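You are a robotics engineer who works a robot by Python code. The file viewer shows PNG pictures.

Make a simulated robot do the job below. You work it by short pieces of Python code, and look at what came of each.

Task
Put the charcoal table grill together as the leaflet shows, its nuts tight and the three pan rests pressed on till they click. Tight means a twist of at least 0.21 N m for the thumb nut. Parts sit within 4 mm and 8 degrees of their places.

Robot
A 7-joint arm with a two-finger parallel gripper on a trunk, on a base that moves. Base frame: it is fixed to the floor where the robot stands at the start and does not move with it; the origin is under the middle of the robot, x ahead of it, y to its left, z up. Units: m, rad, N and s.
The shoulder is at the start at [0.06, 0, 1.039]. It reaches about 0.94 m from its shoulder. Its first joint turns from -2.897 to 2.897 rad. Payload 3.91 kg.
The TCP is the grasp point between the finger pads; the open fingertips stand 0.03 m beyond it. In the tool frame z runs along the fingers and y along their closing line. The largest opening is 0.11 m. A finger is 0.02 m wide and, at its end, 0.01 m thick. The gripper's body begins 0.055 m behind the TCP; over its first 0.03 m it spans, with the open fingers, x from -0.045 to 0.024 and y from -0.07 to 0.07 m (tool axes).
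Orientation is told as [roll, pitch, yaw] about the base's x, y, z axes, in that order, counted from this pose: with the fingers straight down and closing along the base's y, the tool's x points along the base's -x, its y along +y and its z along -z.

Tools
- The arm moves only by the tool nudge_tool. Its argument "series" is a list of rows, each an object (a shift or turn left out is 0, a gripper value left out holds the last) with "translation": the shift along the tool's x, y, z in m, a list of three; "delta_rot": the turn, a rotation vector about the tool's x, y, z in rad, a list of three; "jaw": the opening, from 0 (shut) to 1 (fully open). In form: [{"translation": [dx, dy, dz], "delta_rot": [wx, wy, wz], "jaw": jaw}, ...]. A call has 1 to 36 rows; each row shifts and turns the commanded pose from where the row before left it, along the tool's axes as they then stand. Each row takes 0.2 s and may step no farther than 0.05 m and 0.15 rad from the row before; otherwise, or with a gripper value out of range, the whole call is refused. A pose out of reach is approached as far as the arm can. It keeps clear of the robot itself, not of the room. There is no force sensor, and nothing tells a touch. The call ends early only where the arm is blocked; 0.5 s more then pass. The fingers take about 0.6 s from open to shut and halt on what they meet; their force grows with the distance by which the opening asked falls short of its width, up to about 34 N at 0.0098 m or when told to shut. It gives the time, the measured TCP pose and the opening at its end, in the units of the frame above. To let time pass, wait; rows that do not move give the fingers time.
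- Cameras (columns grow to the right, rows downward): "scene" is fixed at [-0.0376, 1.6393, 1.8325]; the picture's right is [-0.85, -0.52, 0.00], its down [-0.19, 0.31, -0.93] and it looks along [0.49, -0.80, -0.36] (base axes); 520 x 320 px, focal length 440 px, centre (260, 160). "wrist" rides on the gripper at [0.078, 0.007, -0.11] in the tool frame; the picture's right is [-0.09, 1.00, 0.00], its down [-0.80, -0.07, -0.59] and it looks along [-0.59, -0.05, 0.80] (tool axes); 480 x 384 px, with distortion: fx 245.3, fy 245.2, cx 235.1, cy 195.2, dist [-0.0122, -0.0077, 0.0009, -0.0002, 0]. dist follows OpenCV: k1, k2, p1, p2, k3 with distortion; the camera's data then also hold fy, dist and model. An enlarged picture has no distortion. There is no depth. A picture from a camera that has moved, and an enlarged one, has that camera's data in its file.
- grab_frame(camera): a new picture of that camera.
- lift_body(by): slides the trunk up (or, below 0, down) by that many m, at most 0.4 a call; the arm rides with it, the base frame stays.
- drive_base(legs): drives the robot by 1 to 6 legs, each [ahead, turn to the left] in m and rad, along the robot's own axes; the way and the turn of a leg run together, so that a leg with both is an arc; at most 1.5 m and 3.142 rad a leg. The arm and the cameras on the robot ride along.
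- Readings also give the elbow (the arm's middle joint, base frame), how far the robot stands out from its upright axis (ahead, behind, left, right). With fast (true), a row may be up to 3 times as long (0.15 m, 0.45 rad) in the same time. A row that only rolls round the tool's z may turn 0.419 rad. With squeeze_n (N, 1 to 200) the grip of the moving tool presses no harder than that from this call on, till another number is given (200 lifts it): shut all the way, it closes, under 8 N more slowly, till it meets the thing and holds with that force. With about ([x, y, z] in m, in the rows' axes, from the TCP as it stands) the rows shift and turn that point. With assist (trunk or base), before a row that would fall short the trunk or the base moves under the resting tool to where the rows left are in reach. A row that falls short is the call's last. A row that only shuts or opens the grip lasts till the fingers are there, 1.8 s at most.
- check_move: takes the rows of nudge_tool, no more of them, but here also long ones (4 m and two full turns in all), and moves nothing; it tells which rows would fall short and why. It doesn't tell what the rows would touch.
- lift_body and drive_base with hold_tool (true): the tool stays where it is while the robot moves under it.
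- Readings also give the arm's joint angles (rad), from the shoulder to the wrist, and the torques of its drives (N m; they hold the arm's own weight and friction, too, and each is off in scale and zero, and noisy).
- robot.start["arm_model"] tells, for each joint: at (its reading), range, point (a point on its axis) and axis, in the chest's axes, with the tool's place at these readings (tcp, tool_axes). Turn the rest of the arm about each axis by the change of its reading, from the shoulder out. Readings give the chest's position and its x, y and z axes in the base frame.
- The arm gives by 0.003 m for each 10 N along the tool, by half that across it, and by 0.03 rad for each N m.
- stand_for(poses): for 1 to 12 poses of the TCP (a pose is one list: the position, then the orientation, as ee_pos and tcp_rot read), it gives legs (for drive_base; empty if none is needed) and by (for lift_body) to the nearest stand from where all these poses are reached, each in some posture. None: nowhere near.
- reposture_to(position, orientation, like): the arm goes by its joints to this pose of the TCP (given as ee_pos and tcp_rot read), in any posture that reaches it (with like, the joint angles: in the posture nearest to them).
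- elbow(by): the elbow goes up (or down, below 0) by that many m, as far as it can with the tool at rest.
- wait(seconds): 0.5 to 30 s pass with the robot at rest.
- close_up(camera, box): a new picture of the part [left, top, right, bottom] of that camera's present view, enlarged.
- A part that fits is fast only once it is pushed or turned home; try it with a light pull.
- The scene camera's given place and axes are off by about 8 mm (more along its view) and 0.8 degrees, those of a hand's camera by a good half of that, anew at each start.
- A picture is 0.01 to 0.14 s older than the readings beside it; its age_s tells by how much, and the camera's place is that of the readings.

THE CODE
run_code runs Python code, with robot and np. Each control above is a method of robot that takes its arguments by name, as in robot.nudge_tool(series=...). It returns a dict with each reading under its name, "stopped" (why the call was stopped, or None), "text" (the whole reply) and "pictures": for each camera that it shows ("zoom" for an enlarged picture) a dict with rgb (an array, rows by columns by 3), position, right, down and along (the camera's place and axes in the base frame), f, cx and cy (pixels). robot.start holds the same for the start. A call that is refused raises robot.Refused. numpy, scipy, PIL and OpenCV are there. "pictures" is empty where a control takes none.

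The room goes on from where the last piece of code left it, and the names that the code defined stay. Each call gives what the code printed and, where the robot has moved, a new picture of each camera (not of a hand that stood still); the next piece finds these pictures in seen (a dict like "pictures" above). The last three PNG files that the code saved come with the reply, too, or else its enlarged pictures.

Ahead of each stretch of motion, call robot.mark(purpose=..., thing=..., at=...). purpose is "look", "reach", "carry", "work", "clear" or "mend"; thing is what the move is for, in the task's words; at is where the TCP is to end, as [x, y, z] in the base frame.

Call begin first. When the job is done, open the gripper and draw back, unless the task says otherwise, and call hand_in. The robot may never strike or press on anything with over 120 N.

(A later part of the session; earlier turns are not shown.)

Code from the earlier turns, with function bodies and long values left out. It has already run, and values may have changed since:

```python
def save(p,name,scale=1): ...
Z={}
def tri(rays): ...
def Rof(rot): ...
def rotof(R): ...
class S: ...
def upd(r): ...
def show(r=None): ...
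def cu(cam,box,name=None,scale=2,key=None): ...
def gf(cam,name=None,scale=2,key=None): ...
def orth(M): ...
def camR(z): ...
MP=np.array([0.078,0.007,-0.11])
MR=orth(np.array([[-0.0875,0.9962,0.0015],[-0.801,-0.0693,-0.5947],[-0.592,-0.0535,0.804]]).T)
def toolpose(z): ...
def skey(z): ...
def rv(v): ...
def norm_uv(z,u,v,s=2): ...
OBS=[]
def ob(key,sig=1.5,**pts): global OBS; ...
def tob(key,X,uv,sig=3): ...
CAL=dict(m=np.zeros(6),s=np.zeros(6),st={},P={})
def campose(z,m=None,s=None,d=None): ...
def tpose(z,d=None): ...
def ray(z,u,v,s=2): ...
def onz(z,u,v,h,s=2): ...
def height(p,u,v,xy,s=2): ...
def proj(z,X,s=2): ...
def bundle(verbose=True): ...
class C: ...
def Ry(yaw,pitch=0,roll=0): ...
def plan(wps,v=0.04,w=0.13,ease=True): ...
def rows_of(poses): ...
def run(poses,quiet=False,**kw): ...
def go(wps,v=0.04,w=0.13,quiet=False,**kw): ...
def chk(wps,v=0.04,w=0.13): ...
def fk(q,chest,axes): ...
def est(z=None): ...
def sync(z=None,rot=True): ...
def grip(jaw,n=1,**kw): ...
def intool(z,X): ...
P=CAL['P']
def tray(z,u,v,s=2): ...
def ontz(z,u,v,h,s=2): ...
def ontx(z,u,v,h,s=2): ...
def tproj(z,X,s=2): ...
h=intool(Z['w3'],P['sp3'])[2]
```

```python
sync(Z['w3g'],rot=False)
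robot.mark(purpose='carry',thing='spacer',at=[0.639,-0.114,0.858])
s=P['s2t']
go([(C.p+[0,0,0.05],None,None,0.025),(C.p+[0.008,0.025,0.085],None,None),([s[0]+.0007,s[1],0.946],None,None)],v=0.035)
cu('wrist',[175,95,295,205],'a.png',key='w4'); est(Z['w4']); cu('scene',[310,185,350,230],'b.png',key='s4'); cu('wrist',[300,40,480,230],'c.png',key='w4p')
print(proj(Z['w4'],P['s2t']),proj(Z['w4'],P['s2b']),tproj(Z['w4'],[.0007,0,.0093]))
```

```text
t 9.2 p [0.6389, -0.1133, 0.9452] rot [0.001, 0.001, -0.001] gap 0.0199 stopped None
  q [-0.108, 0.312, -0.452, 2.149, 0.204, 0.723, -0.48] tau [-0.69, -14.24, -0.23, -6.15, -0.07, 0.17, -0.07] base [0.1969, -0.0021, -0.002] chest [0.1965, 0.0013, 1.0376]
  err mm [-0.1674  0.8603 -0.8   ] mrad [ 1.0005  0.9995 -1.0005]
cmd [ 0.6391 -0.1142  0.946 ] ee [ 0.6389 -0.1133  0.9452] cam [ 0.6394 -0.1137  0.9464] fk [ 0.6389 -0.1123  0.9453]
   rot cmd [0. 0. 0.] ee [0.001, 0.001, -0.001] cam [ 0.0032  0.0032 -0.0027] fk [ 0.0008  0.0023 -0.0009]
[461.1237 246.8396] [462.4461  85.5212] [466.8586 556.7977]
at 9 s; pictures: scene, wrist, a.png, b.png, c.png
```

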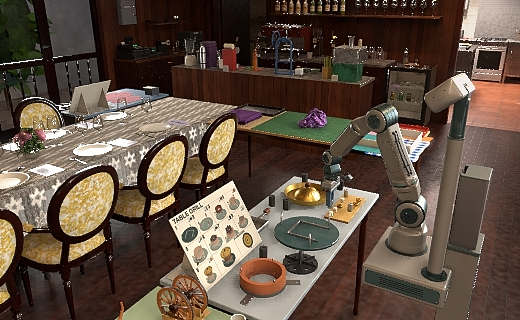

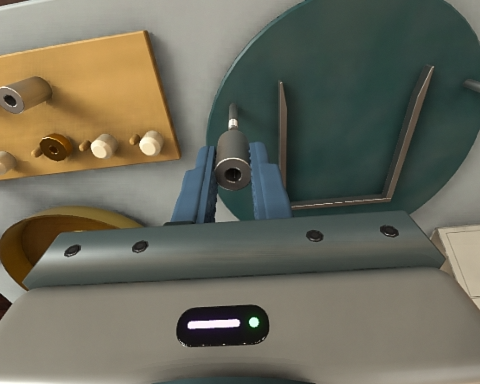

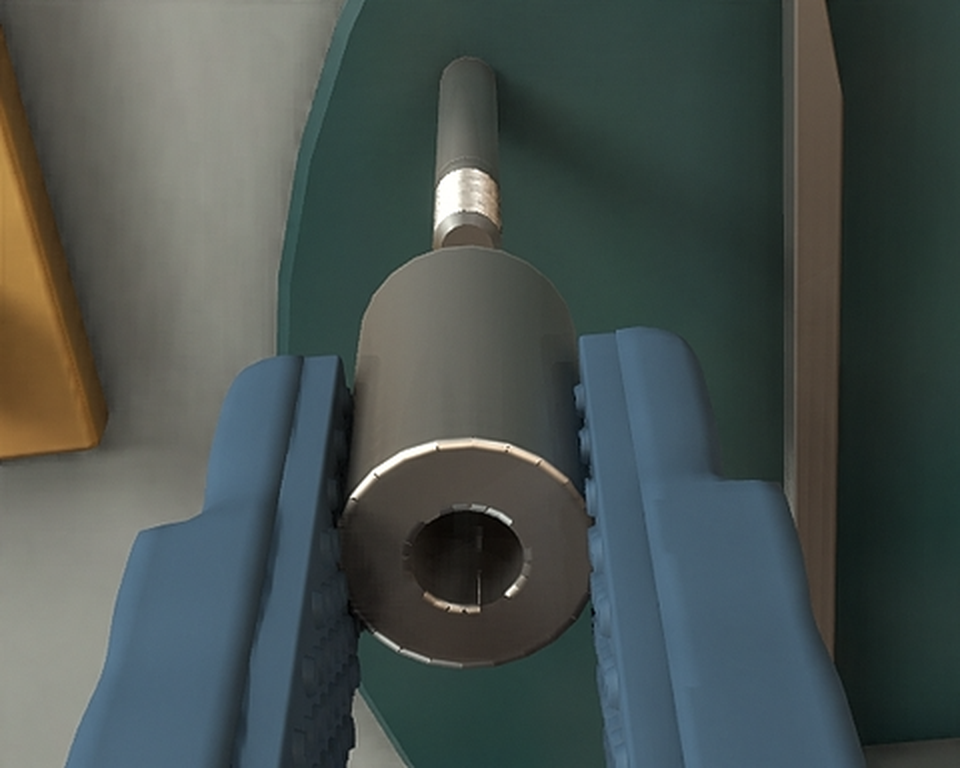

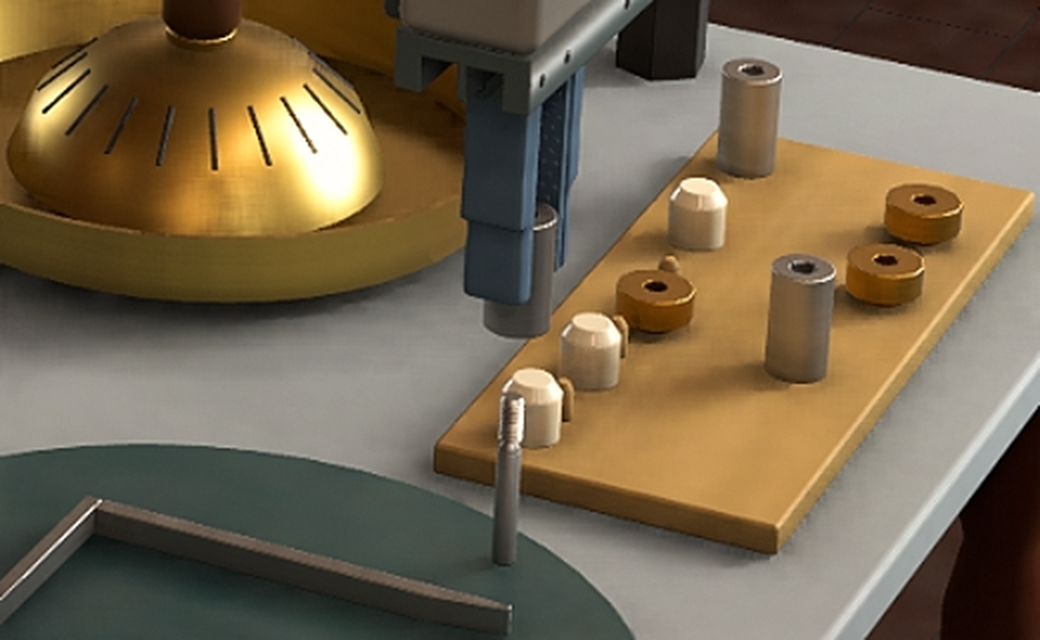

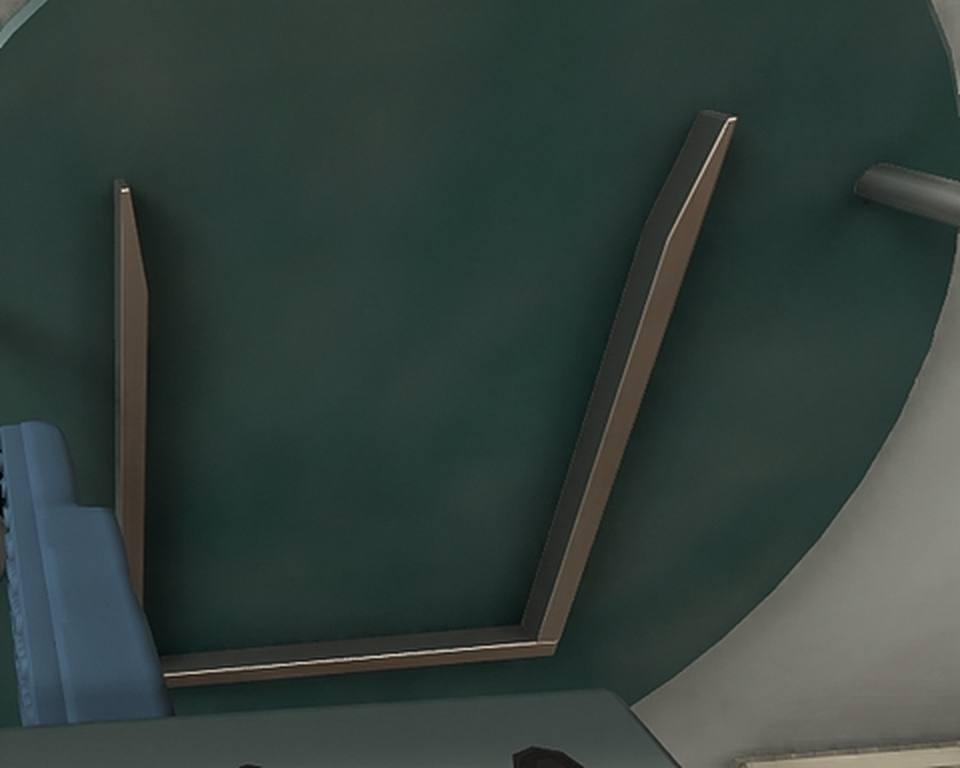

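```python
ob('w4',sig=4,s2t=(468,247),s2b=(468,85))
ob('w4p',sig=2,u3=(125,190),u4=(732,119),uc2=(555,655)); ob('w4p',sig=4,s3b=(873,183))
ob('plate',sig=3,uc2=(257,350))
cu('wrist',[0,20,200,190],'a.png',key='w4l')
go([(C.p+[0,0,-0.022],None,None,0.022),(C.p+[0,0,-0.036],None,None,0.005),([C.p[0],C.p[1],0.8588],None,None,0.018)])
cu('wrist',[175,95,295,205],'b.png',key='w5'); est(Z['w5']); cu('scene',[310,195,350,235],'c.png',key='s5')
```

```text
t 11.2 p [0.6391, -0.1131, 0.8572] rot [0.001, 0.001, -0.001] gap 0.0199 stopped None
  q [-0.003, 0.501, -0.339, 2.197, 0.34, 0.494, -0.599] tau [-0.31, -16.05, -1.0, -3.86, -0.06, 0.19, -0.16] base [0.1969, -0.0021, -0.002] chest [0.1965, 0.0014, 1.0377]
  err mm [ 0.0326  1.0603 -1.6   ] mrad [ 1.0005  0.9995 -1.0005]
cmd [ 0.6391 -0.1142  0.8588] ee [ 0.6391 -0.1131  0.8572] cam [ 0.6393 -0.1133  0.8575] fk [ 0.639  -0.1127  0.8573]
   rot cmd [0. 0. 0.] ee [0.001, 0.001, -0.001] cam [ 0.0017  0.0029 -0.0026] fk [-0.001   0.0024 -0.0021]
at 11 s; pictures: scene, wrist, a.png, b.png, c.png
```

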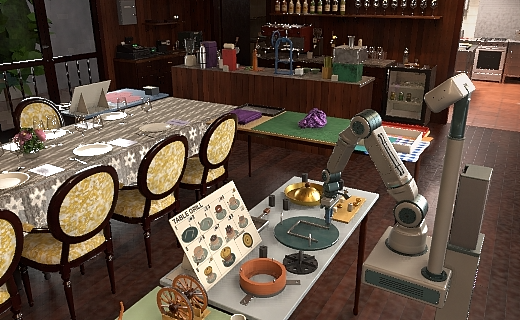

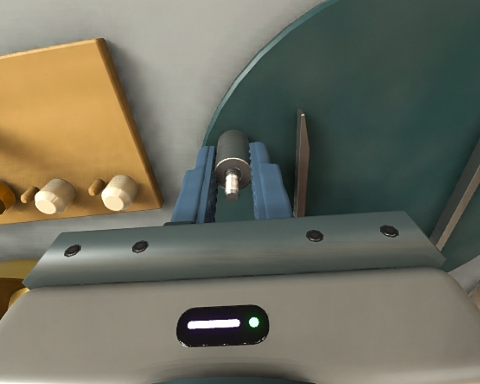

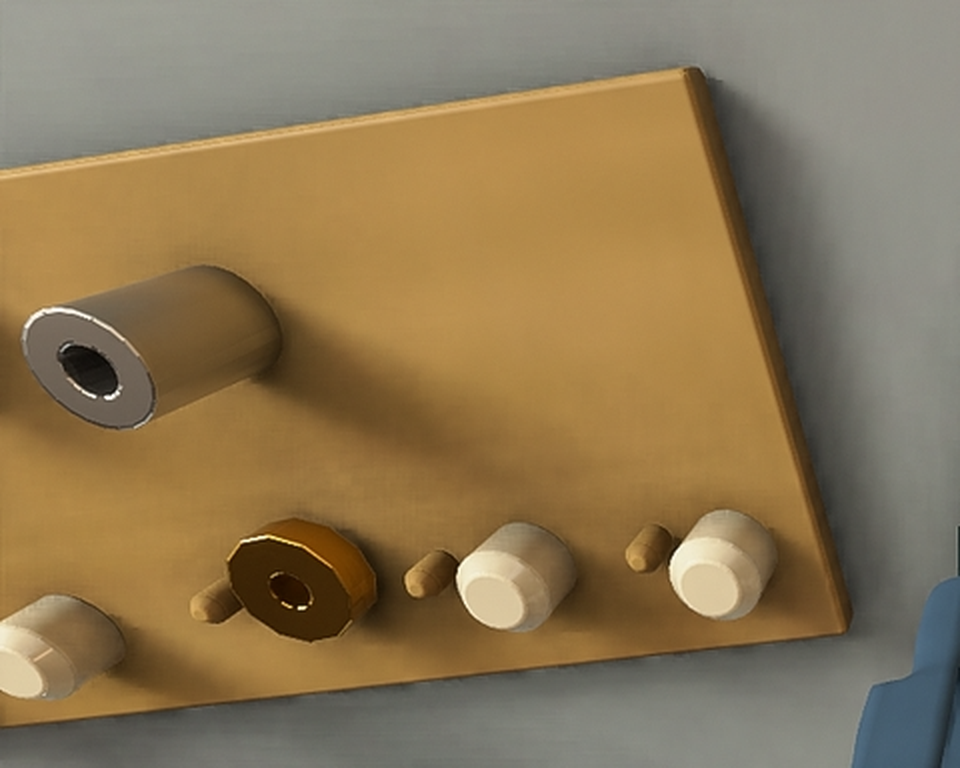

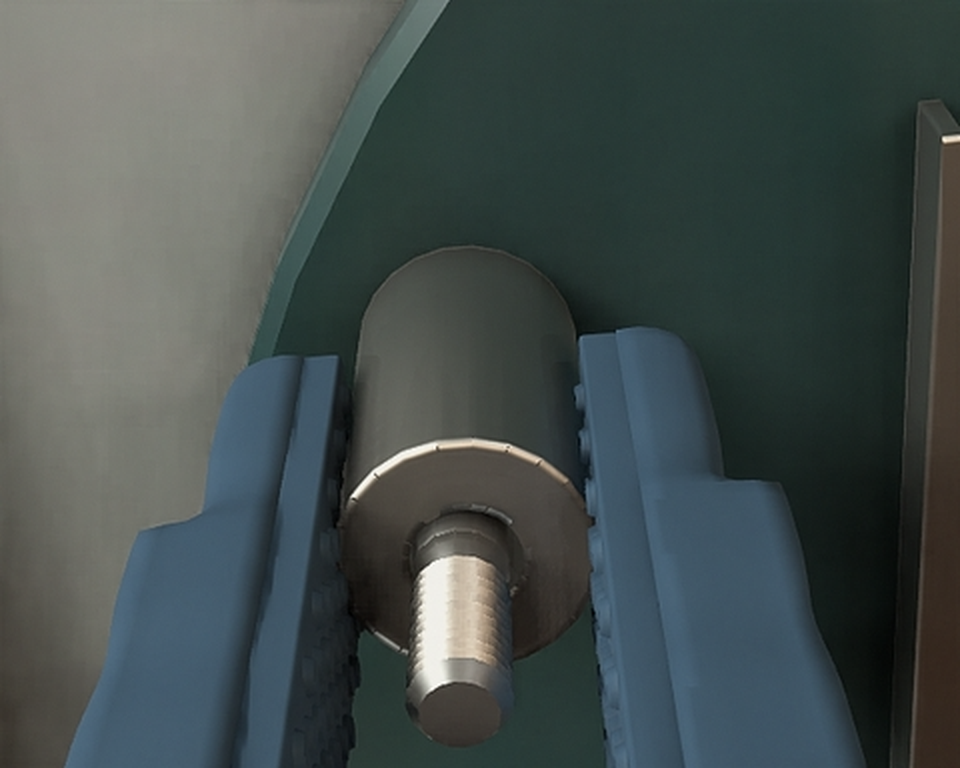

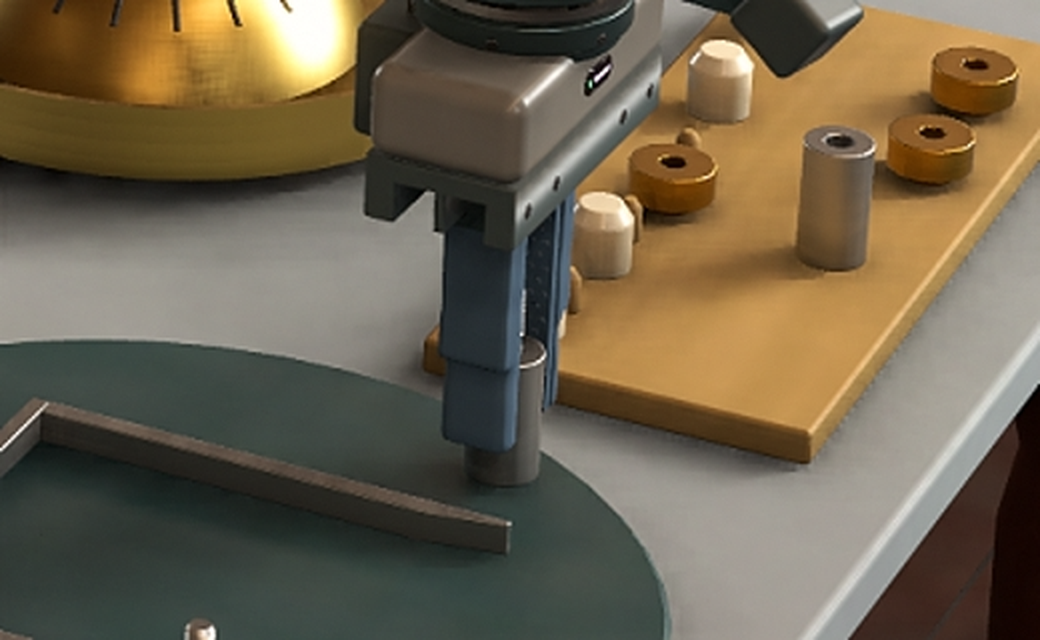

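```python
ob('w4l',sig=2,sp2=(90,370),n3=(289,590),r2=(495,600),r3=(707,589)); ob('w4l',sig=4,bc1=(843,632),bc2=(686,72))
ob('w5',sig=3,s2t=(459,714),u3=(951,139))
bundle(False); P=CAL['P']
print({k:P[k] for k in ('sp1','sp2','s2t','s3t')})
s=onz(Z['plate'],187,102,P['s2t'][2]); print('s1',s)
robot.mark(purpose='clear',thing='spacer',at=[0.639,-0.114,0.915])
grip(0.36)
sync(rot=False)
robot.mark(purpose='reach',thing='spacer',at=[*P['sp2'][:2],0.857])
a=P['sp2']
go([(C.p+[0,0,0.055],None,None,0.03),(C.p+[-0.008,-0.035,0.065],None,None),([a[0],a[1]+0.02,0.912],None,None),([a[0],a[1],0.89],None,None),([a[0],a[1],0.857],None,None,0.015)])
cu('wrist',[160,110,320,230],'a.png',key='w6'); est(Z['w6'])
print(ontz(Z['w6'],437,413,tpose(Z['w6'])[0][2]-P['sp2'][2]),proj(Z['w6'],P['sp2']))
```

```text
cost 24.2 n 124
mount [-0.004  -0.0001 -0.0002  0.0015  0.0056  0.0016] [0.0003 0.0003 0.0005 0.0019 0.0018 0.002 ]
scene [0.0007 0.0049 0.0006 0.0095 0.0076 0.0065] [0.0054 0.0054 0.008  0.0026 0.0025 0.0036]
{'sp1': array([ 0.679 , -0.4466,  0.8479]), 'sp2': array([ 0.6035, -0.2965,  0.8478]), 's2t': array([ 0.6387, -0.1138,  0.869 ]), 's3t': array([0.6341, 0.1125, 0.869 ])}
s1 [0.8324 0.0028 0.869 ]
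t 11.7 p [0.6392, -0.1131, 0.8575] rot [0.001, 0.001, -0.001] gap 0.0398 stopped None
  q [-0.003, 0.501, -0.339, 2.197, 0.34, 0.496, -0.599] tau [-0.09, -15.27, -0.93, -4.22, -0.04, -0.02, -0.13] base [0.1969, -0.0021, -0.002] chest [0.1965, 0.0014, 1.0377]
t 14.4 p [0.6022, -0.2982, 0.8581] rot [-0.001, -0.001, 0.0] gap 0.0398 stopped None
  q [0.407, 0.602, -0.372, 2.004, 0.37, 0.6, -1.03] tau [-0.22, -17.88, -1.31, -4.31, 0.03, -0.01, -0.16] base [0.1969, -0.0021, -0.002] chest [0.1963, 0.0012, 1.0395]
  err mm [-1.2857 -1.7166  1.1   ] mrad [-1.     -1.     -0.0005]
cmd [ 0.6035 -0.2965  0.857 ] ee [ 0.6022 -0.2982  0.8581] cam [ 0.6028 -0.2969  0.8585] fk [ 0.6031 -0.2966  0.859 ]
   rot cmd [0. 0. 0.] ee [-0.001, -0.001, 0.0] cam [0.0009 0.001  0.0004] fk [-0.0015  0.0008  0.0003]
[-0.0001 -0.0002  0.0105] [451.3066 419.4348]
at 14 s; pictures: scene, wrist, a.png
```

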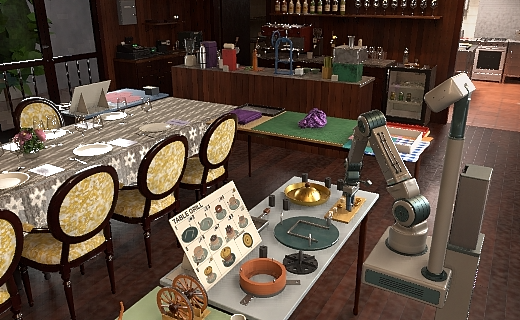

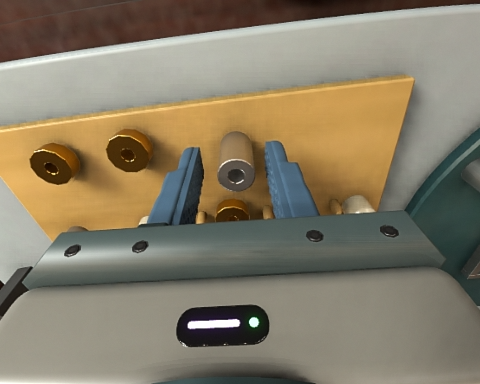

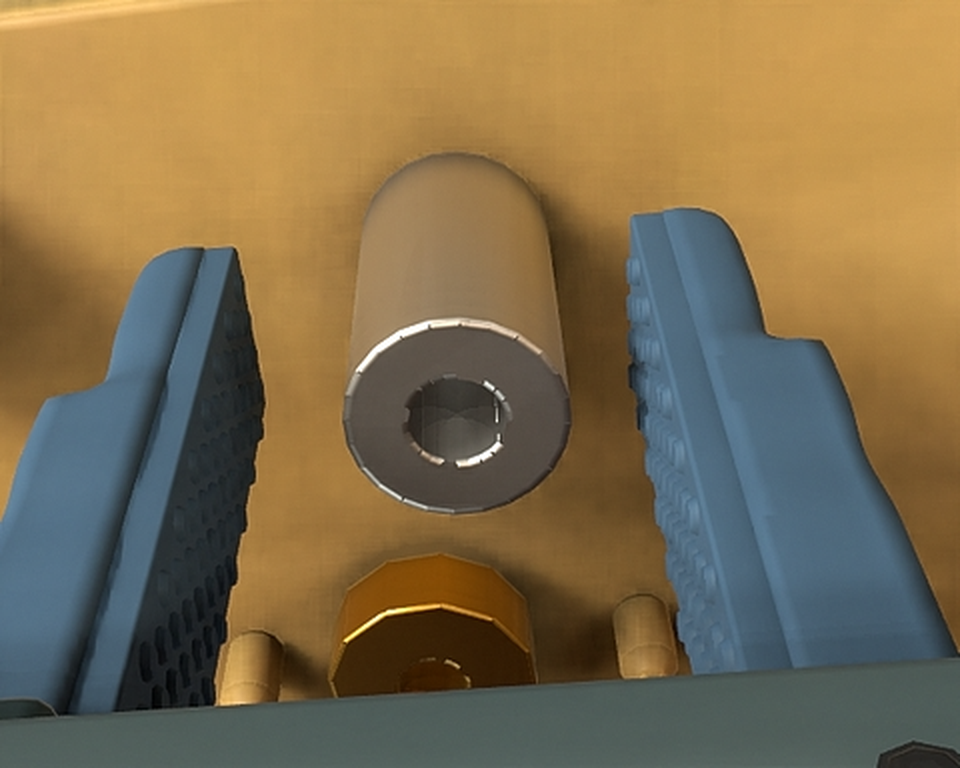

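```python
ob('w6',sig=2.5,sp2=(457,419))
h=tpose(Z['w6'])[0][2]-P['sp2'][2]; off=ontz(Z['w6'],457,419,h); print(off)
C.p=C.p+np.array([-0.0005,-0.0015,0.001])   # where the hand really stands
go([(C.p+[0.0005,0.0015,-0.001],None,None)],quiet=True) if False else None
grip(0.0,squeeze_n=25)
robot.mark(purpose='carry',thing='spacer',at=[0.634,0.1125,0.858])
s=P['s3t']
go([(C.p+[0,0,0.04],None,None,0.025),(C.p+[0.0,0.05,0.085],None,None),([s[0]-.0005,s[1]-0.03,0.947],None,None),([s[0]-.0005,s[1],0.947],None,None)],v=0.045)
cu('wrist',[175,95,295,205],'a.png',key='w7'); est(Z['w7']); cu('scene',[290,205,330,250],'b.png',key='s7'); cu('wrist',[290,30,480,230],'c.png',key='w7p')
print(proj(Z['w7'],P['s3t']),proj(Z['w7'],P['s3b']))
```

```text
[-0.0009  0.0017  0.0105]
t 16.3 p [0.6027, -0.298, 0.858] rot [0.001, -0.001, 0.0] gap 0.0199 stopped None
  q [0.407, 0.602, -0.372, 2.002, 0.372, 0.6, -1.028] tau [-0.38, -17.46, -1.38, -4.26, -0.03, 0.06, -0.1] base [0.1969, -0.0021, -0.002] chest [0.1963, 0.0013, 1.0395]
t 19.4 p [0.6322, 0.1135, 0.9469] rot [-0.001, -0.001, 0.0] gap 0.0199 stopped None
  q [-0.55, 0.281, -0.286, 2.164, 0.117, 0.712, 0.183] tau [0.09, -14.04, -0.19, -5.65, 0.08, -0.06, -0.11] base [0.1969, -0.0021, -0.002] chest [0.1963, 0.0014, 1.0395]
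  err mm [-1.4357  1.0338 -0.1   ] mrad [-1.     -1.     -0.0005]
cmd [0.6336 0.1125 0.947 ] ee [0.6322 0.1135 0.9469] cam [0.6335 0.1131 0.9469] fk [0.6332 0.1157 0.9489]
   rot cmd [0. 0. 0.] ee [-0.001, -0.001, 0.0] cam [-0.0007  0.0003  0.0002] fk [-0.0022  0.0006  0.001 ]
[463.0768 257.8447] [465.1527  94.8063]
at 19 s; pictures: scene, wrist, a.png, b.png, c.png
```

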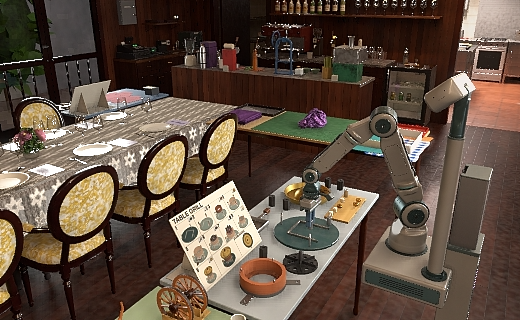

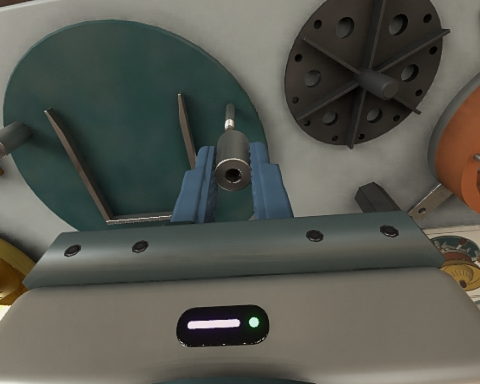

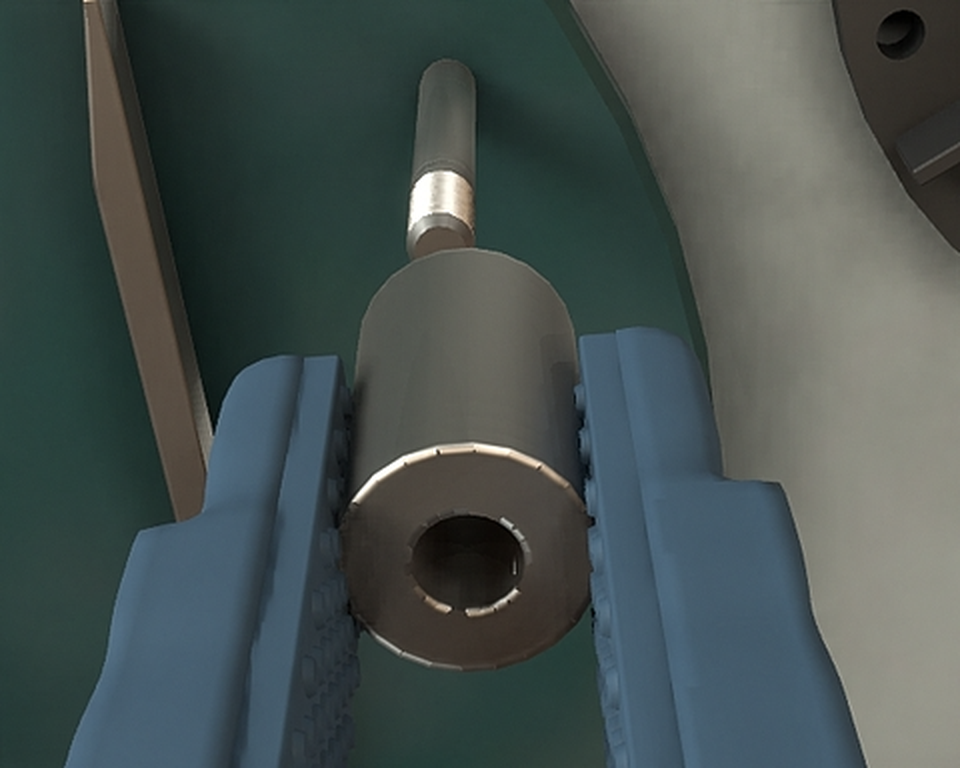

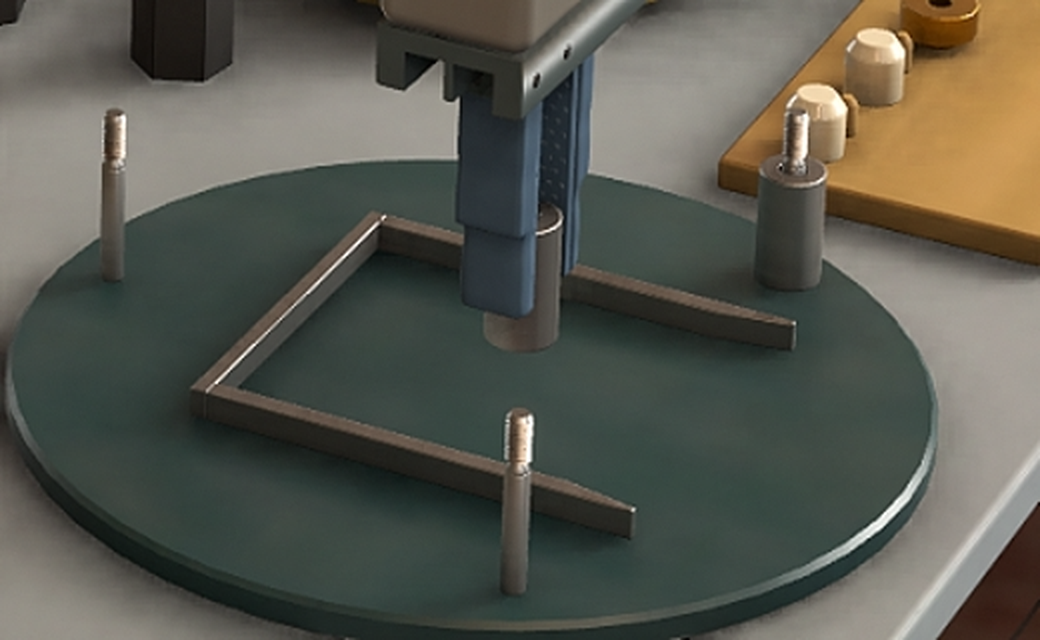

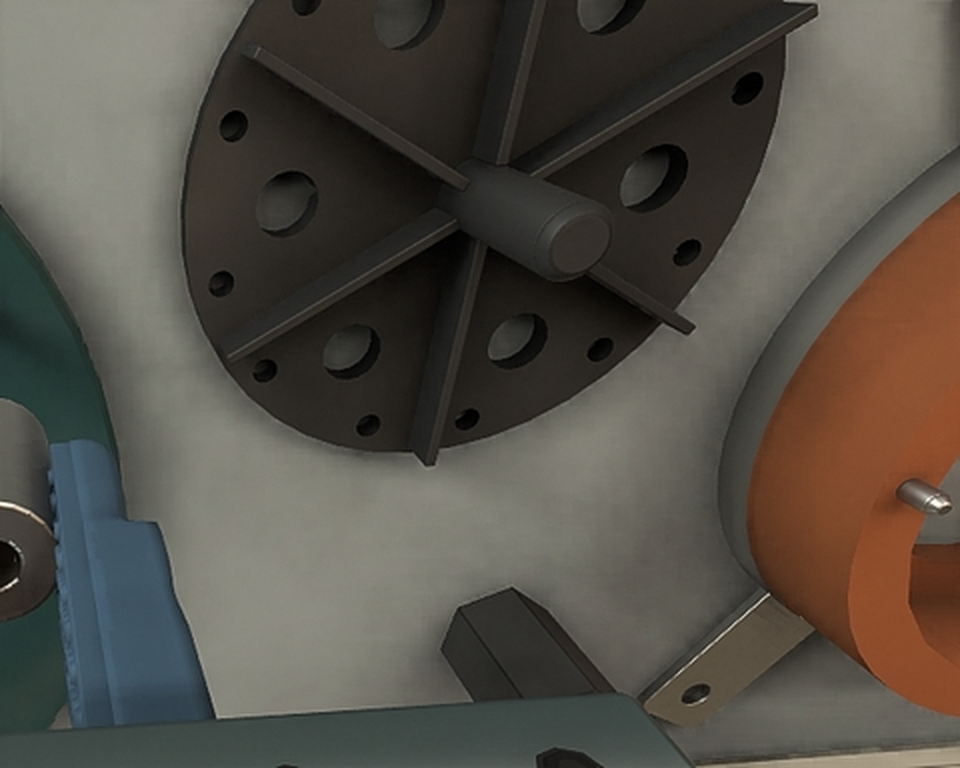

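```python
ob('w7',sig=3,s3t=(441,251),s3b=(447,88))
ob('w7p',sig=2,gt=(579,245),g7=(233,126),g8=(220,283),g9=(747,88),g10=(686,252),p2t=(942,506))
ob('s_grate',sig=2,g7=(575,172),g8=(449,169),g9=(471,487),g10=(318,433),p2t=(27,237))
ob('w1p',sig=2,g7=(842,258),g8=(800,337))
for k in ('g9','g10'): print(k,proj(Z['s_grate'],onz(Z['w7p'],*{'g9':(747,88),'g10':(686,252)}[k],.804)))
for uv in ((233,126),(220,283)): print(proj(Z['s_grate'],onz(Z['w7p'],*uv,.804)),proj(Z['w1p'],onz(Z['w7p'],*uv,.804)))
OBS[:]=[o for o in OBS if o[1] not in('g7','g8','g9','g10')]
cu('wrist',[20,60,220,230],'a.png',key='w7l')
bundle(); P=CAL['P']
def rel(zw,stud_uv,stud_z,held_tool,zs=None,su=None):
    p,R=tpose(zw); X=onz(zw,*stud_uv,stud_z); H=p+R@np.array(held_tool); d=(X-H)[:2]; print('wrist says move',d*1000); return d
off=ontz(Z['w7'],468,562,0.0105); print('held',off)
d=rel(Z['w7'],(441,251),P['s3t'][2],[off[0],off[1],0.05]); d=rel(Z['w7'],(447,88),P['s3b'][2],[off[0],off[1],0.05])
def scene_rel(zs,held_uv,held_z,tgt_uv,tgt_z):
    a=onz(zs,*held_uv,held_z); b=onz(zs,*tgt_uv,tgt_z); o=campose(zs)[0]; al=(b-o)[:2]; al/=np.linalg.norm(al); n=np.array([al[1],-al[0]])
    print('scene: n',n,'offset along n mm',(b-a)[:2]@n*1000,'along',(b-a)[:2]@al*1000); return n,(b-a)[:2]@n
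scene_rel(Z['s7'],(521,333),0.8965,(520,412),0.869)
```

```text
g9 [481.3992 482.577 ]
g10 [330.2672 428.968 ]
[730.6139 215.3679] [836.8564 256.8781]
[585.2691 167.6106] [795.1032 335.2598]
cost 28.2 n 133
mount [-0.004  -0.     -0.0002  0.0011  0.0053  0.001 ] [0.0003 0.0003 0.0005 0.0017 0.0014 0.0016]
scene [0.0035 0.0065 0.0091 0.0098 0.0071 0.0052] [0.0046 0.0053 0.0075 0.0026 0.0022 0.0034]
w0 [('gt', array([-0.2,  2.1]))]
tool [[-0.1, -0.1], [0.1, 2.5], [0.6, -0.6], [0.1, 2.1], [0.7, -0.5], [-1.1, -0.5], [1.6, -0.7], [-2.2, -0.1], [1.4, -0.6], [-2.0, -0.2]]
st (np.float64(0.1327), np.float64(-0.2621), np.float64(1.2528)) [ 0.0002 -0.0001  0.0002  0.0002 -0.0004 -0.0004]
st (np.float64(0.3303), np.float64(-0.263), np.float64(1.2551)) [-0.      0.0001 -0.0006 -0.0001  0.0004 -0.0004]
st (np.float64(0.5241), np.float64(-0.2234), np.float64(1.067)) [ 0.      0.      0.0002 -0.0002  0.      0.0004]
st (np.float64(0.5244), np.float64(-0.2222), np.float64(0.9681)) [ 0.0001  0.0002 -0.0001  0.      0.      0.0001]
st (np.float64(0.5249), np.float64(-0.29), np.float64(0.9686)) [ 0.0001 -0.0003  0.     -0.     -0.     -0.    ]
st (np.float64(0.5555), np.float64(0.1202), np.float64(1.0569)) [ 0.0003  0.0008  0.0002  0.0004 -0.0001 -0.0002]
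st (np.float64(0.5616), np.float64(-0.1063), np.float64(0.9677)) [-0.0003 -0.0002  0.0001  0.0001  0.      0.    ]
st (np.float64(0.5618), np.float64(-0.1068), np.float64(1.0567)) [-0.0003 -0.0005 -0.0001 -0.0003  0.0001  0.0005]
sp1 [ 0.6787 -0.4462  0.8485] [0.0008 0.0008 0.0008]
sp2 [ 0.6032 -0.2963  0.8484] [0.0005 0.0004 0.0008]
sp3 [ 0.6015 -0.2293  0.8484] [0.0005 0.0004 0.0008]
n1 [ 0.6013 -0.4223  0.8237] [0.0007 0.0008 0.0009]
n2 [ 0.5962 -0.3665  0.8237] [0.0006 0.0006 0.0008]
n3 [ 0.6596 -0.3037  0.8237] [0.0007 0.0006 0.0008]
r1 [ 0.6714 -0.3759  0.8307] [0.0008 0.0007 0.0008]
r2 [ 0.6635 -0.2522  0.8307] [0.0006 0.0005 0.0008]
r3 [ 0.665  -0.2021  0.8307] [0.0006 0.0004 0.0008]
bc1 [ 0.6906 -0.1799  0.8071] [0.001  0.0009 0.0014]
bc2 [ 0.5683 -0.1836  0.8075] [0.0006 0.0006 0.0012]
bc4 [ 0.7021 -0.4784  0.8056] [0.0016 0.0018 0.0019]
s2t [ 0.6382 -0.1141  0.8695] [0.0005 0.0004 0.0007]
s2b [ 0.6382 -0.1141  0.8089] [0.0005 0.0004 0.0008]
s3t [0.6333 0.111  0.8695] [0.0006 0.0006 0.0007]
s3b [0.6332 0.111  0.8089] [0.0006 0.0006 0.0008]
u4 [0.6145 0.0654 0.8187] [0.0006 0.0008 0.001 ]
gt [0.6152 0.2375 0.8589] [0.0008 0.0009 0.001 ]
g5 [0.5727 0.2855 0.8045] [0.001  0.0012 0.0012]
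g6 [0.553  0.2536 0.8048] [0.001  0.0011 0.0012]
bc3 [ 0.5788 -0.4826  0.8069] [0.0012 0.0032 0.0026]
u3 [ 0.6175 -0.0688  0.8183] [0.0005 0.0005 0.0008]
uc2 [0.7657 0.0696 0.8189] [0.0011 0.001  0.0013]
p2t [0.684  0.3416 0.862 ] [0.001  0.0012 0.001 ]
held [-0.0005 -0.      0.0105]
wrist says move [-0.426  -3.2429]
wrist says move [-0.5823 -3.312 ]
scene: n [-0.915  -0.4034] offset along n mm 0.7021592010484194 along 1.138056577037376
at 19 s; pictures: a.png
```

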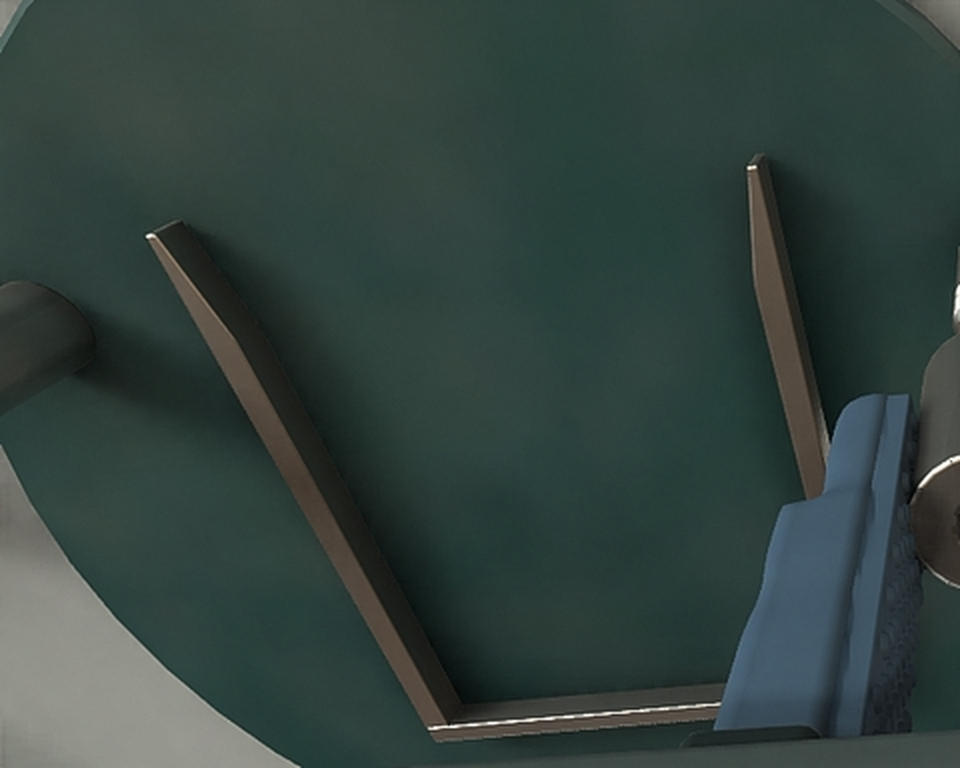

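```python
ob('w7l',sig=2,u3=(150,236),u4=(752,168),uc1=(436,741))
ob('s7',sig=3,uc1=(372,211))
q=C.p+[0,-0.0032,0]
go([(q+[0,0,-0.022],None,None,0.012),(q+[0,0,-0.036],None,None,0.005),([q[0],q[1],0.860],None,None,0.018)])
cu('wrist',[175,95,295,205],'b.png',key='w8'); est(Z['w8'])
```

```text
t 21.4 p [0.6335, 0.1107, 0.8578] rot [0.001, -0.001, 0.0] gap 0.0199 stopped None
  q [-0.469, 0.476, -0.211, 2.22, 0.215, 0.464, 0.087] tau [-0.38, -16.06, -0.9, -3.9, -0.14, 0.17, -0.07] base [0.197, -0.0021, -0.002] chest [0.1964, 0.0015, 1.0395]
  err mm [-0.1357  1.4338 -2.2   ] mrad [ 1.     -1.      0.0005]
cmd [0.6336 0.1093 0.86  ] ee [0.6335 0.1107 0.8578] cam [0.6324 0.1102 0.8574] fk [0.6331 0.1116 0.8588]
   rot cmd [0. 0. 0.] ee [0.001, -0.001, 0.0] cam [ 0.0028  0.0008 -0.0018] fk [-0.0007  0.0001 -0.0008]
at 21 s; pictures: scene, wrist, b.png
```

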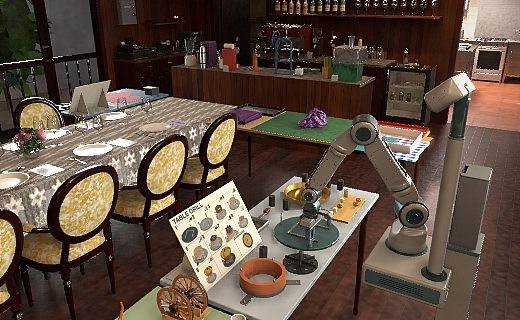

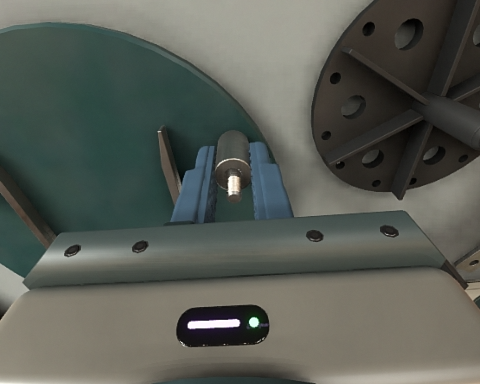

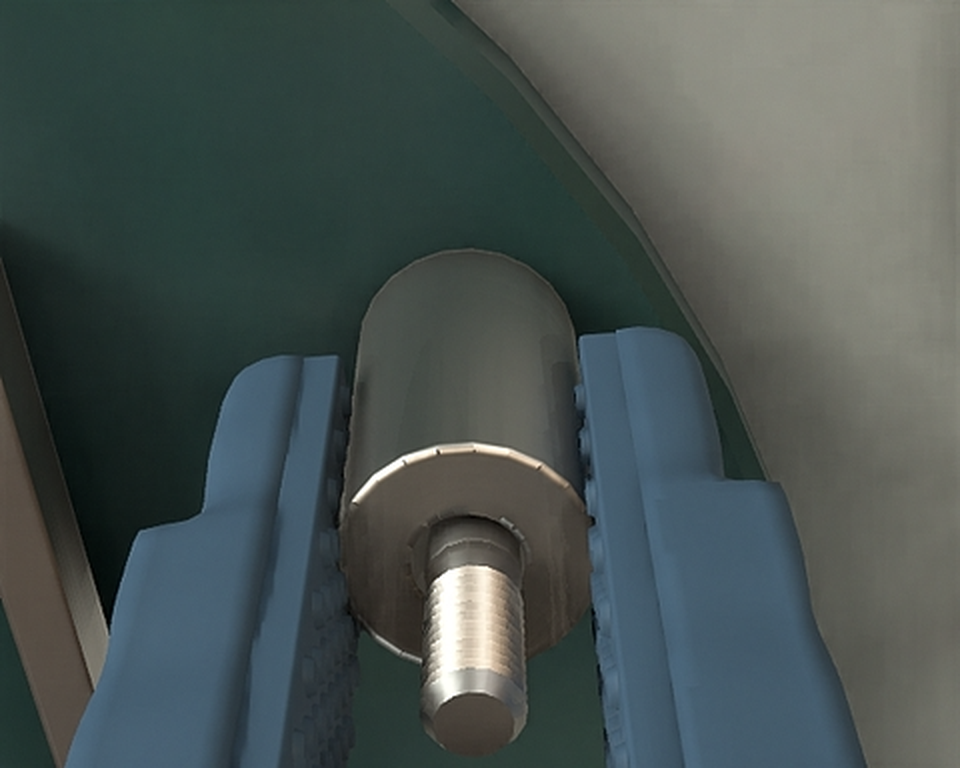

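```python
ob('w8',sig=3,s3t=(474,724))
robot.mark(purpose='clear',thing='spacer',at=[0.634,0.11,0.92])
grip(0.36)
C.p=C.p+[0,0.0008,-0.001]
a=P['sp1']
robot.mark(purpose='reach',thing='spacer',at=[*a[:2],0.857])
go([(C.p+[0,0,0.055],None,None,0.03),(C.p+[0.005,-0.04,0.075],None,None),([a[0]-0.003,a[1]+0.04,0.925],None,None),([a[0],a[1],0.895],None,None),([a[0],a[1],0.857],None,None,0.015)],v=0.048)
cu('wrist',[160,110,320,230],'a.png',key='w9'); est(Z['w9'])
print(proj(Z['w9'],P['sp1']))
```

```text
t 22.0 p [0.6334, 0.1107, 0.8576] rot [-0.001, -0.001, 0.0] gap 0.0402 stopped None
  q [-0.471, 0.476, -0.211, 2.218, 0.215, 0.464, 0.087] tau [-0.07, -15.43, -0.39, -4.19, -0.07, 0.1, -0.06] base [0.1969, -0.0021, -0.002] chest [0.1963, 0.0014, 1.0395]
t 26.2 p [0.6788, -0.4448, 0.858] rot [0.001, -0.001, 0.0] gap 0.0402 stopped None
  q [0.609, 0.908, -0.33, 1.363, 0.325, 0.923, -1.019] tau [-0.25, -23.95, -1.63, -6.1, -0.07, -0.08, -0.16] base [0.1969, -0.0021, -0.002] chest [0.1963, 0.0013, 1.0398]
  err mm [0.0748 1.3611 1.    ] mrad [ 1.     -1.      0.0005]
cmd [ 0.6787 -0.4462  0.857 ] ee [ 0.6788 -0.4448  0.858 ] cam [ 0.6796 -0.4453  0.8579] fk [ 0.6806 -0.4434  0.8582]
   rot cmd [0. 0. 0.] ee [0.001, -0.001, 0.0] cam [ 0.0027  0.0005 -0.0007] fk [-0.0011  0.0001  0.0001]
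[426.6248 413.6685]
at 26 s; pictures: scene, wrist, a.png
```

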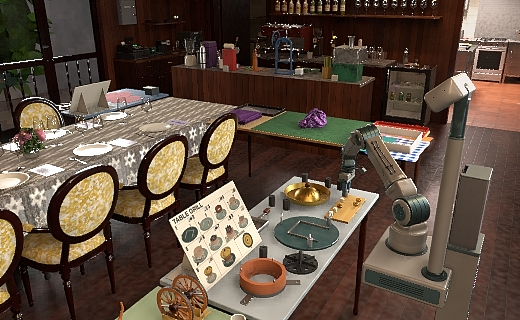

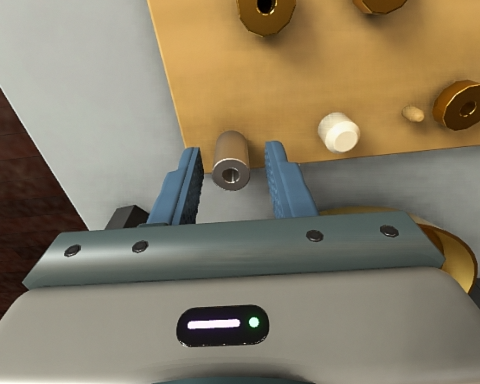

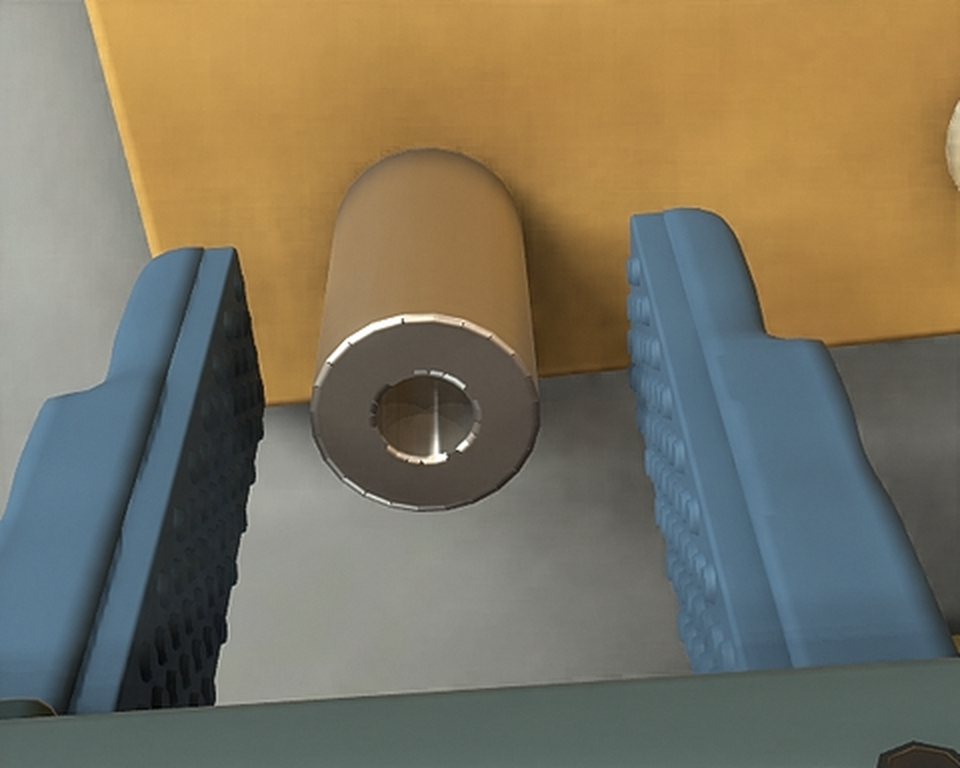

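```python
ob('w9',sig=2.5,sp1=(426,416))
cu('wrist',[290,70,480,200],'c.png',key='w9r')
grip(0.0,squeeze_n=25)
C.p=C.p+[0.0003,0.0012,0.0008]
mid=(P['s2t']+P['s3t'])/2; e=(P['s3t']-P['s2t'])[:2]; L=np.linalg.norm(e); e/=L
s1=mid[:2]+np.array([e[1],-e[0]])*L*np.sqrt(3)/2; print(s1,onz(Z['plate'],187,102,P['s2t'][2]))
robot.mark(purpose='carry',thing='spacer',at=[*s1,0.858])
go([(C.p+[0,0,0.04],None,None,0.025),(C.p+[0.01,0.05,0.085],None,None),([s1[0]-.01,s1[1]-0.03,0.947],None,None),([s1[0],s1[1],0.947],None,None)],v=0.045)
cu('wrist',[175,95,295,205],'a.png',key='w10'); est(Z['w10']); cu('scene',[265,190,305,235],'b.png',key='s10')
print(proj(Z['w10'],[*s1,0.8695]),proj(Z['w10'],[*s1,0.8089]))
```

```text
t 27.6 p [0.6789, -0.4449, 0.8584] rot [0.001, 0.001, 0.0] gap 0.0199 stopped None
  q [0.609, 0.908, -0.33, 1.363, 0.325, 0.927, -1.019] tau [-0.17, -23.72, -1.88, -6.65, -0.08, 0.01, -0.14] base [0.1969, -0.0021, -0.002] chest [0.1963, 0.0012, 1.0398]
[0.8306 0.0028] [0.8306 0.0025 0.8695]
t 30.9 p [0.8285, 0.0031, 0.9481] rot [0.001, -0.001, 0.0] gap 0.0199 stopped None
  q [-0.236, 0.679, -0.34, 1.508, 0.251, 1.0, -0.171] tau [-0.17, -21.91, -0.86, -7.41, 0.07, 0.12, -0.13] base [0.1969, -0.0021, -0.002] chest [0.1963, 0.0012, 1.0393]
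  err mm [-2.1406  0.3211  1.1   ] mrad [ 1.     -1.      0.0005]
cmd [0.8306 0.0028 0.947 ] ee [0.8285 0.0031 0.9481] cam [0.8287 0.0045 0.948 ] fk [0.8288 0.0059 0.9487]
   rot cmd [0. 0. 0.] ee [0.001, -0.001, 0.0] cam [ 0.001   0.0004 -0.0018] fk [-0.0003  0.0022 -0.0014]
[460.8855 261.7331] [462.8689  98.8837]
at 31 s; pictures: scene, wrist, c.png, a.png, b.png
```

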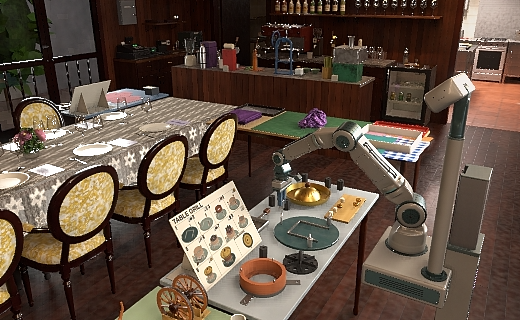

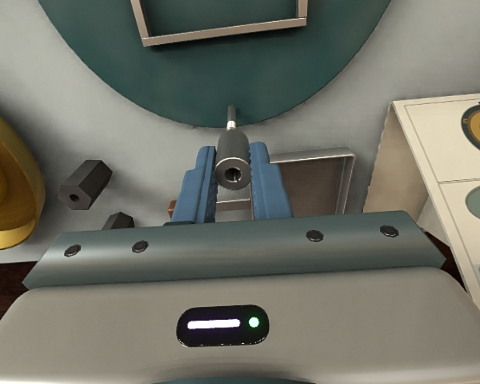

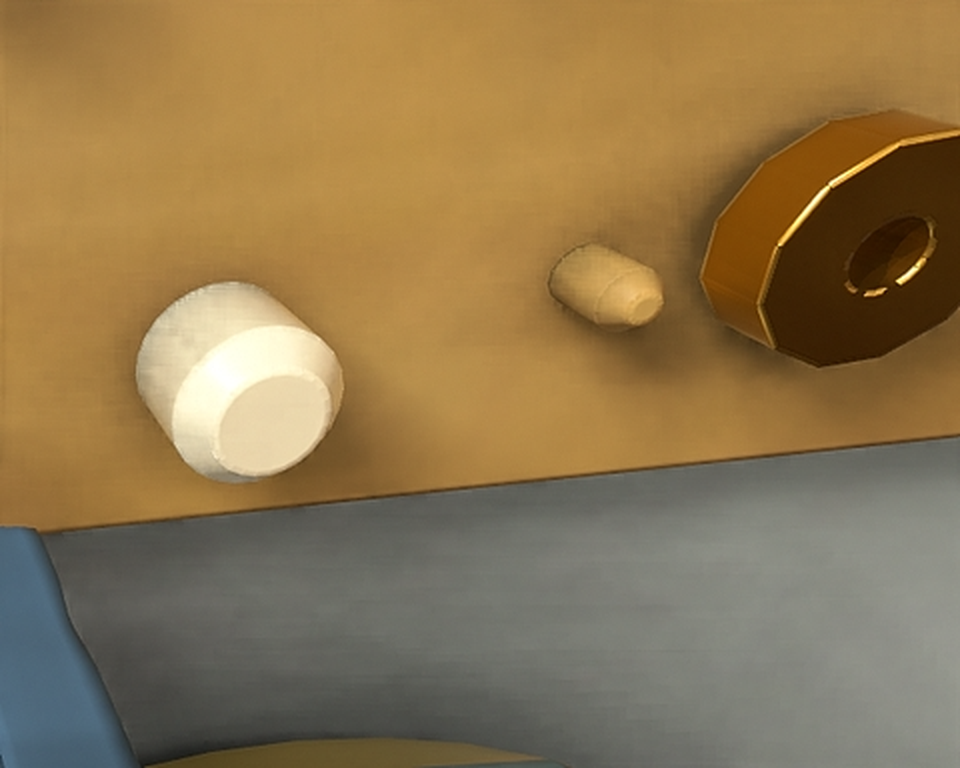

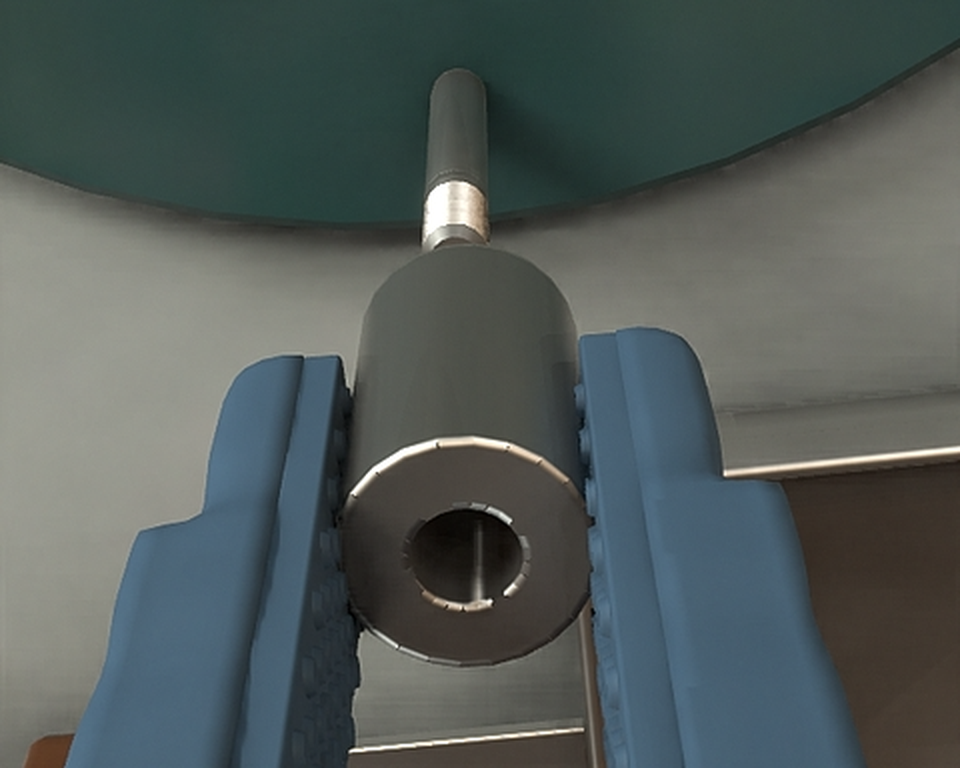

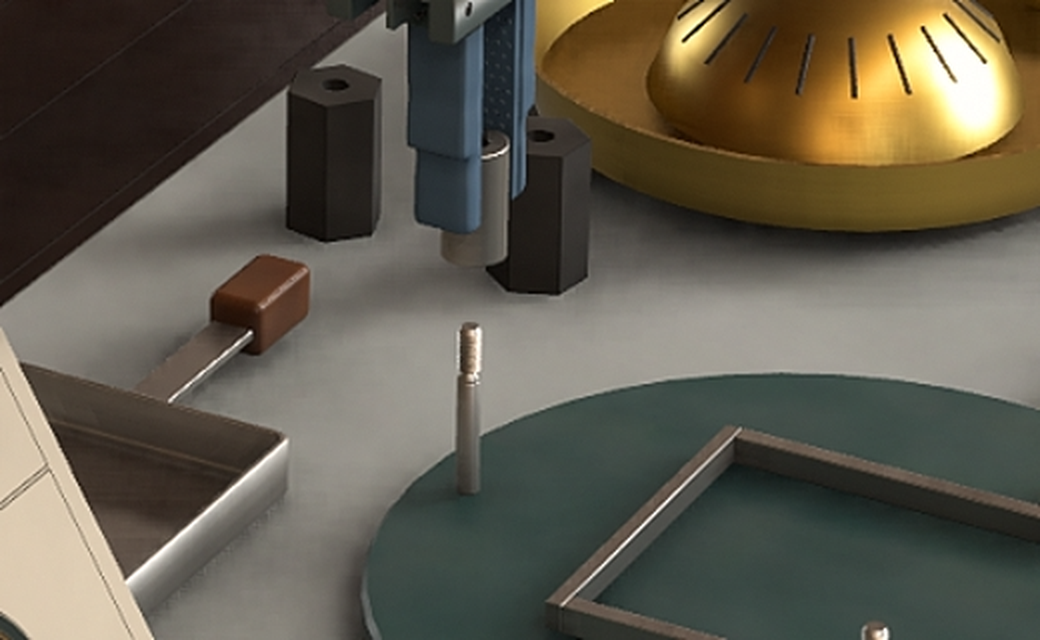

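```python
ob('w9r',sig=3,r1=(274,425),n3=(892,255))
ob('w10',sig=3,s1t=(456,260),s1b=(459,97))
cu('wrist',[240,125,400,235],'a.png',key='w10t'); cu('wrist',[120,0,330,70],'b.png',key='w10u'); cu('wrist',[30,130,190,240],'c.png',key='w10b')
off=ontz(Z['w10'],467,556,0.0097); print('held',off)
d=rel(Z['w10'],(456,260),P['s3t'][2],[off[0],off[1],0.05]); d=rel(Z['w10'],(459,97),P['s3b'][2],[off[0],off[1],0.05])
scene_rel(Z['s10'],(474,251),0.898,(470.5,326),0.8695)
```

```text
held [0.0005 0.     0.0097]
wrist says move [ 2.2331 -1.6485]
wrist says move [ 2.1667 -1.6353]
scene: n [-0.8827 -0.47  ] offset along n mm -0.7402932866756474 along 1.9420167140283406
at 31 s; pictures: a.png, b.png, c.png
```

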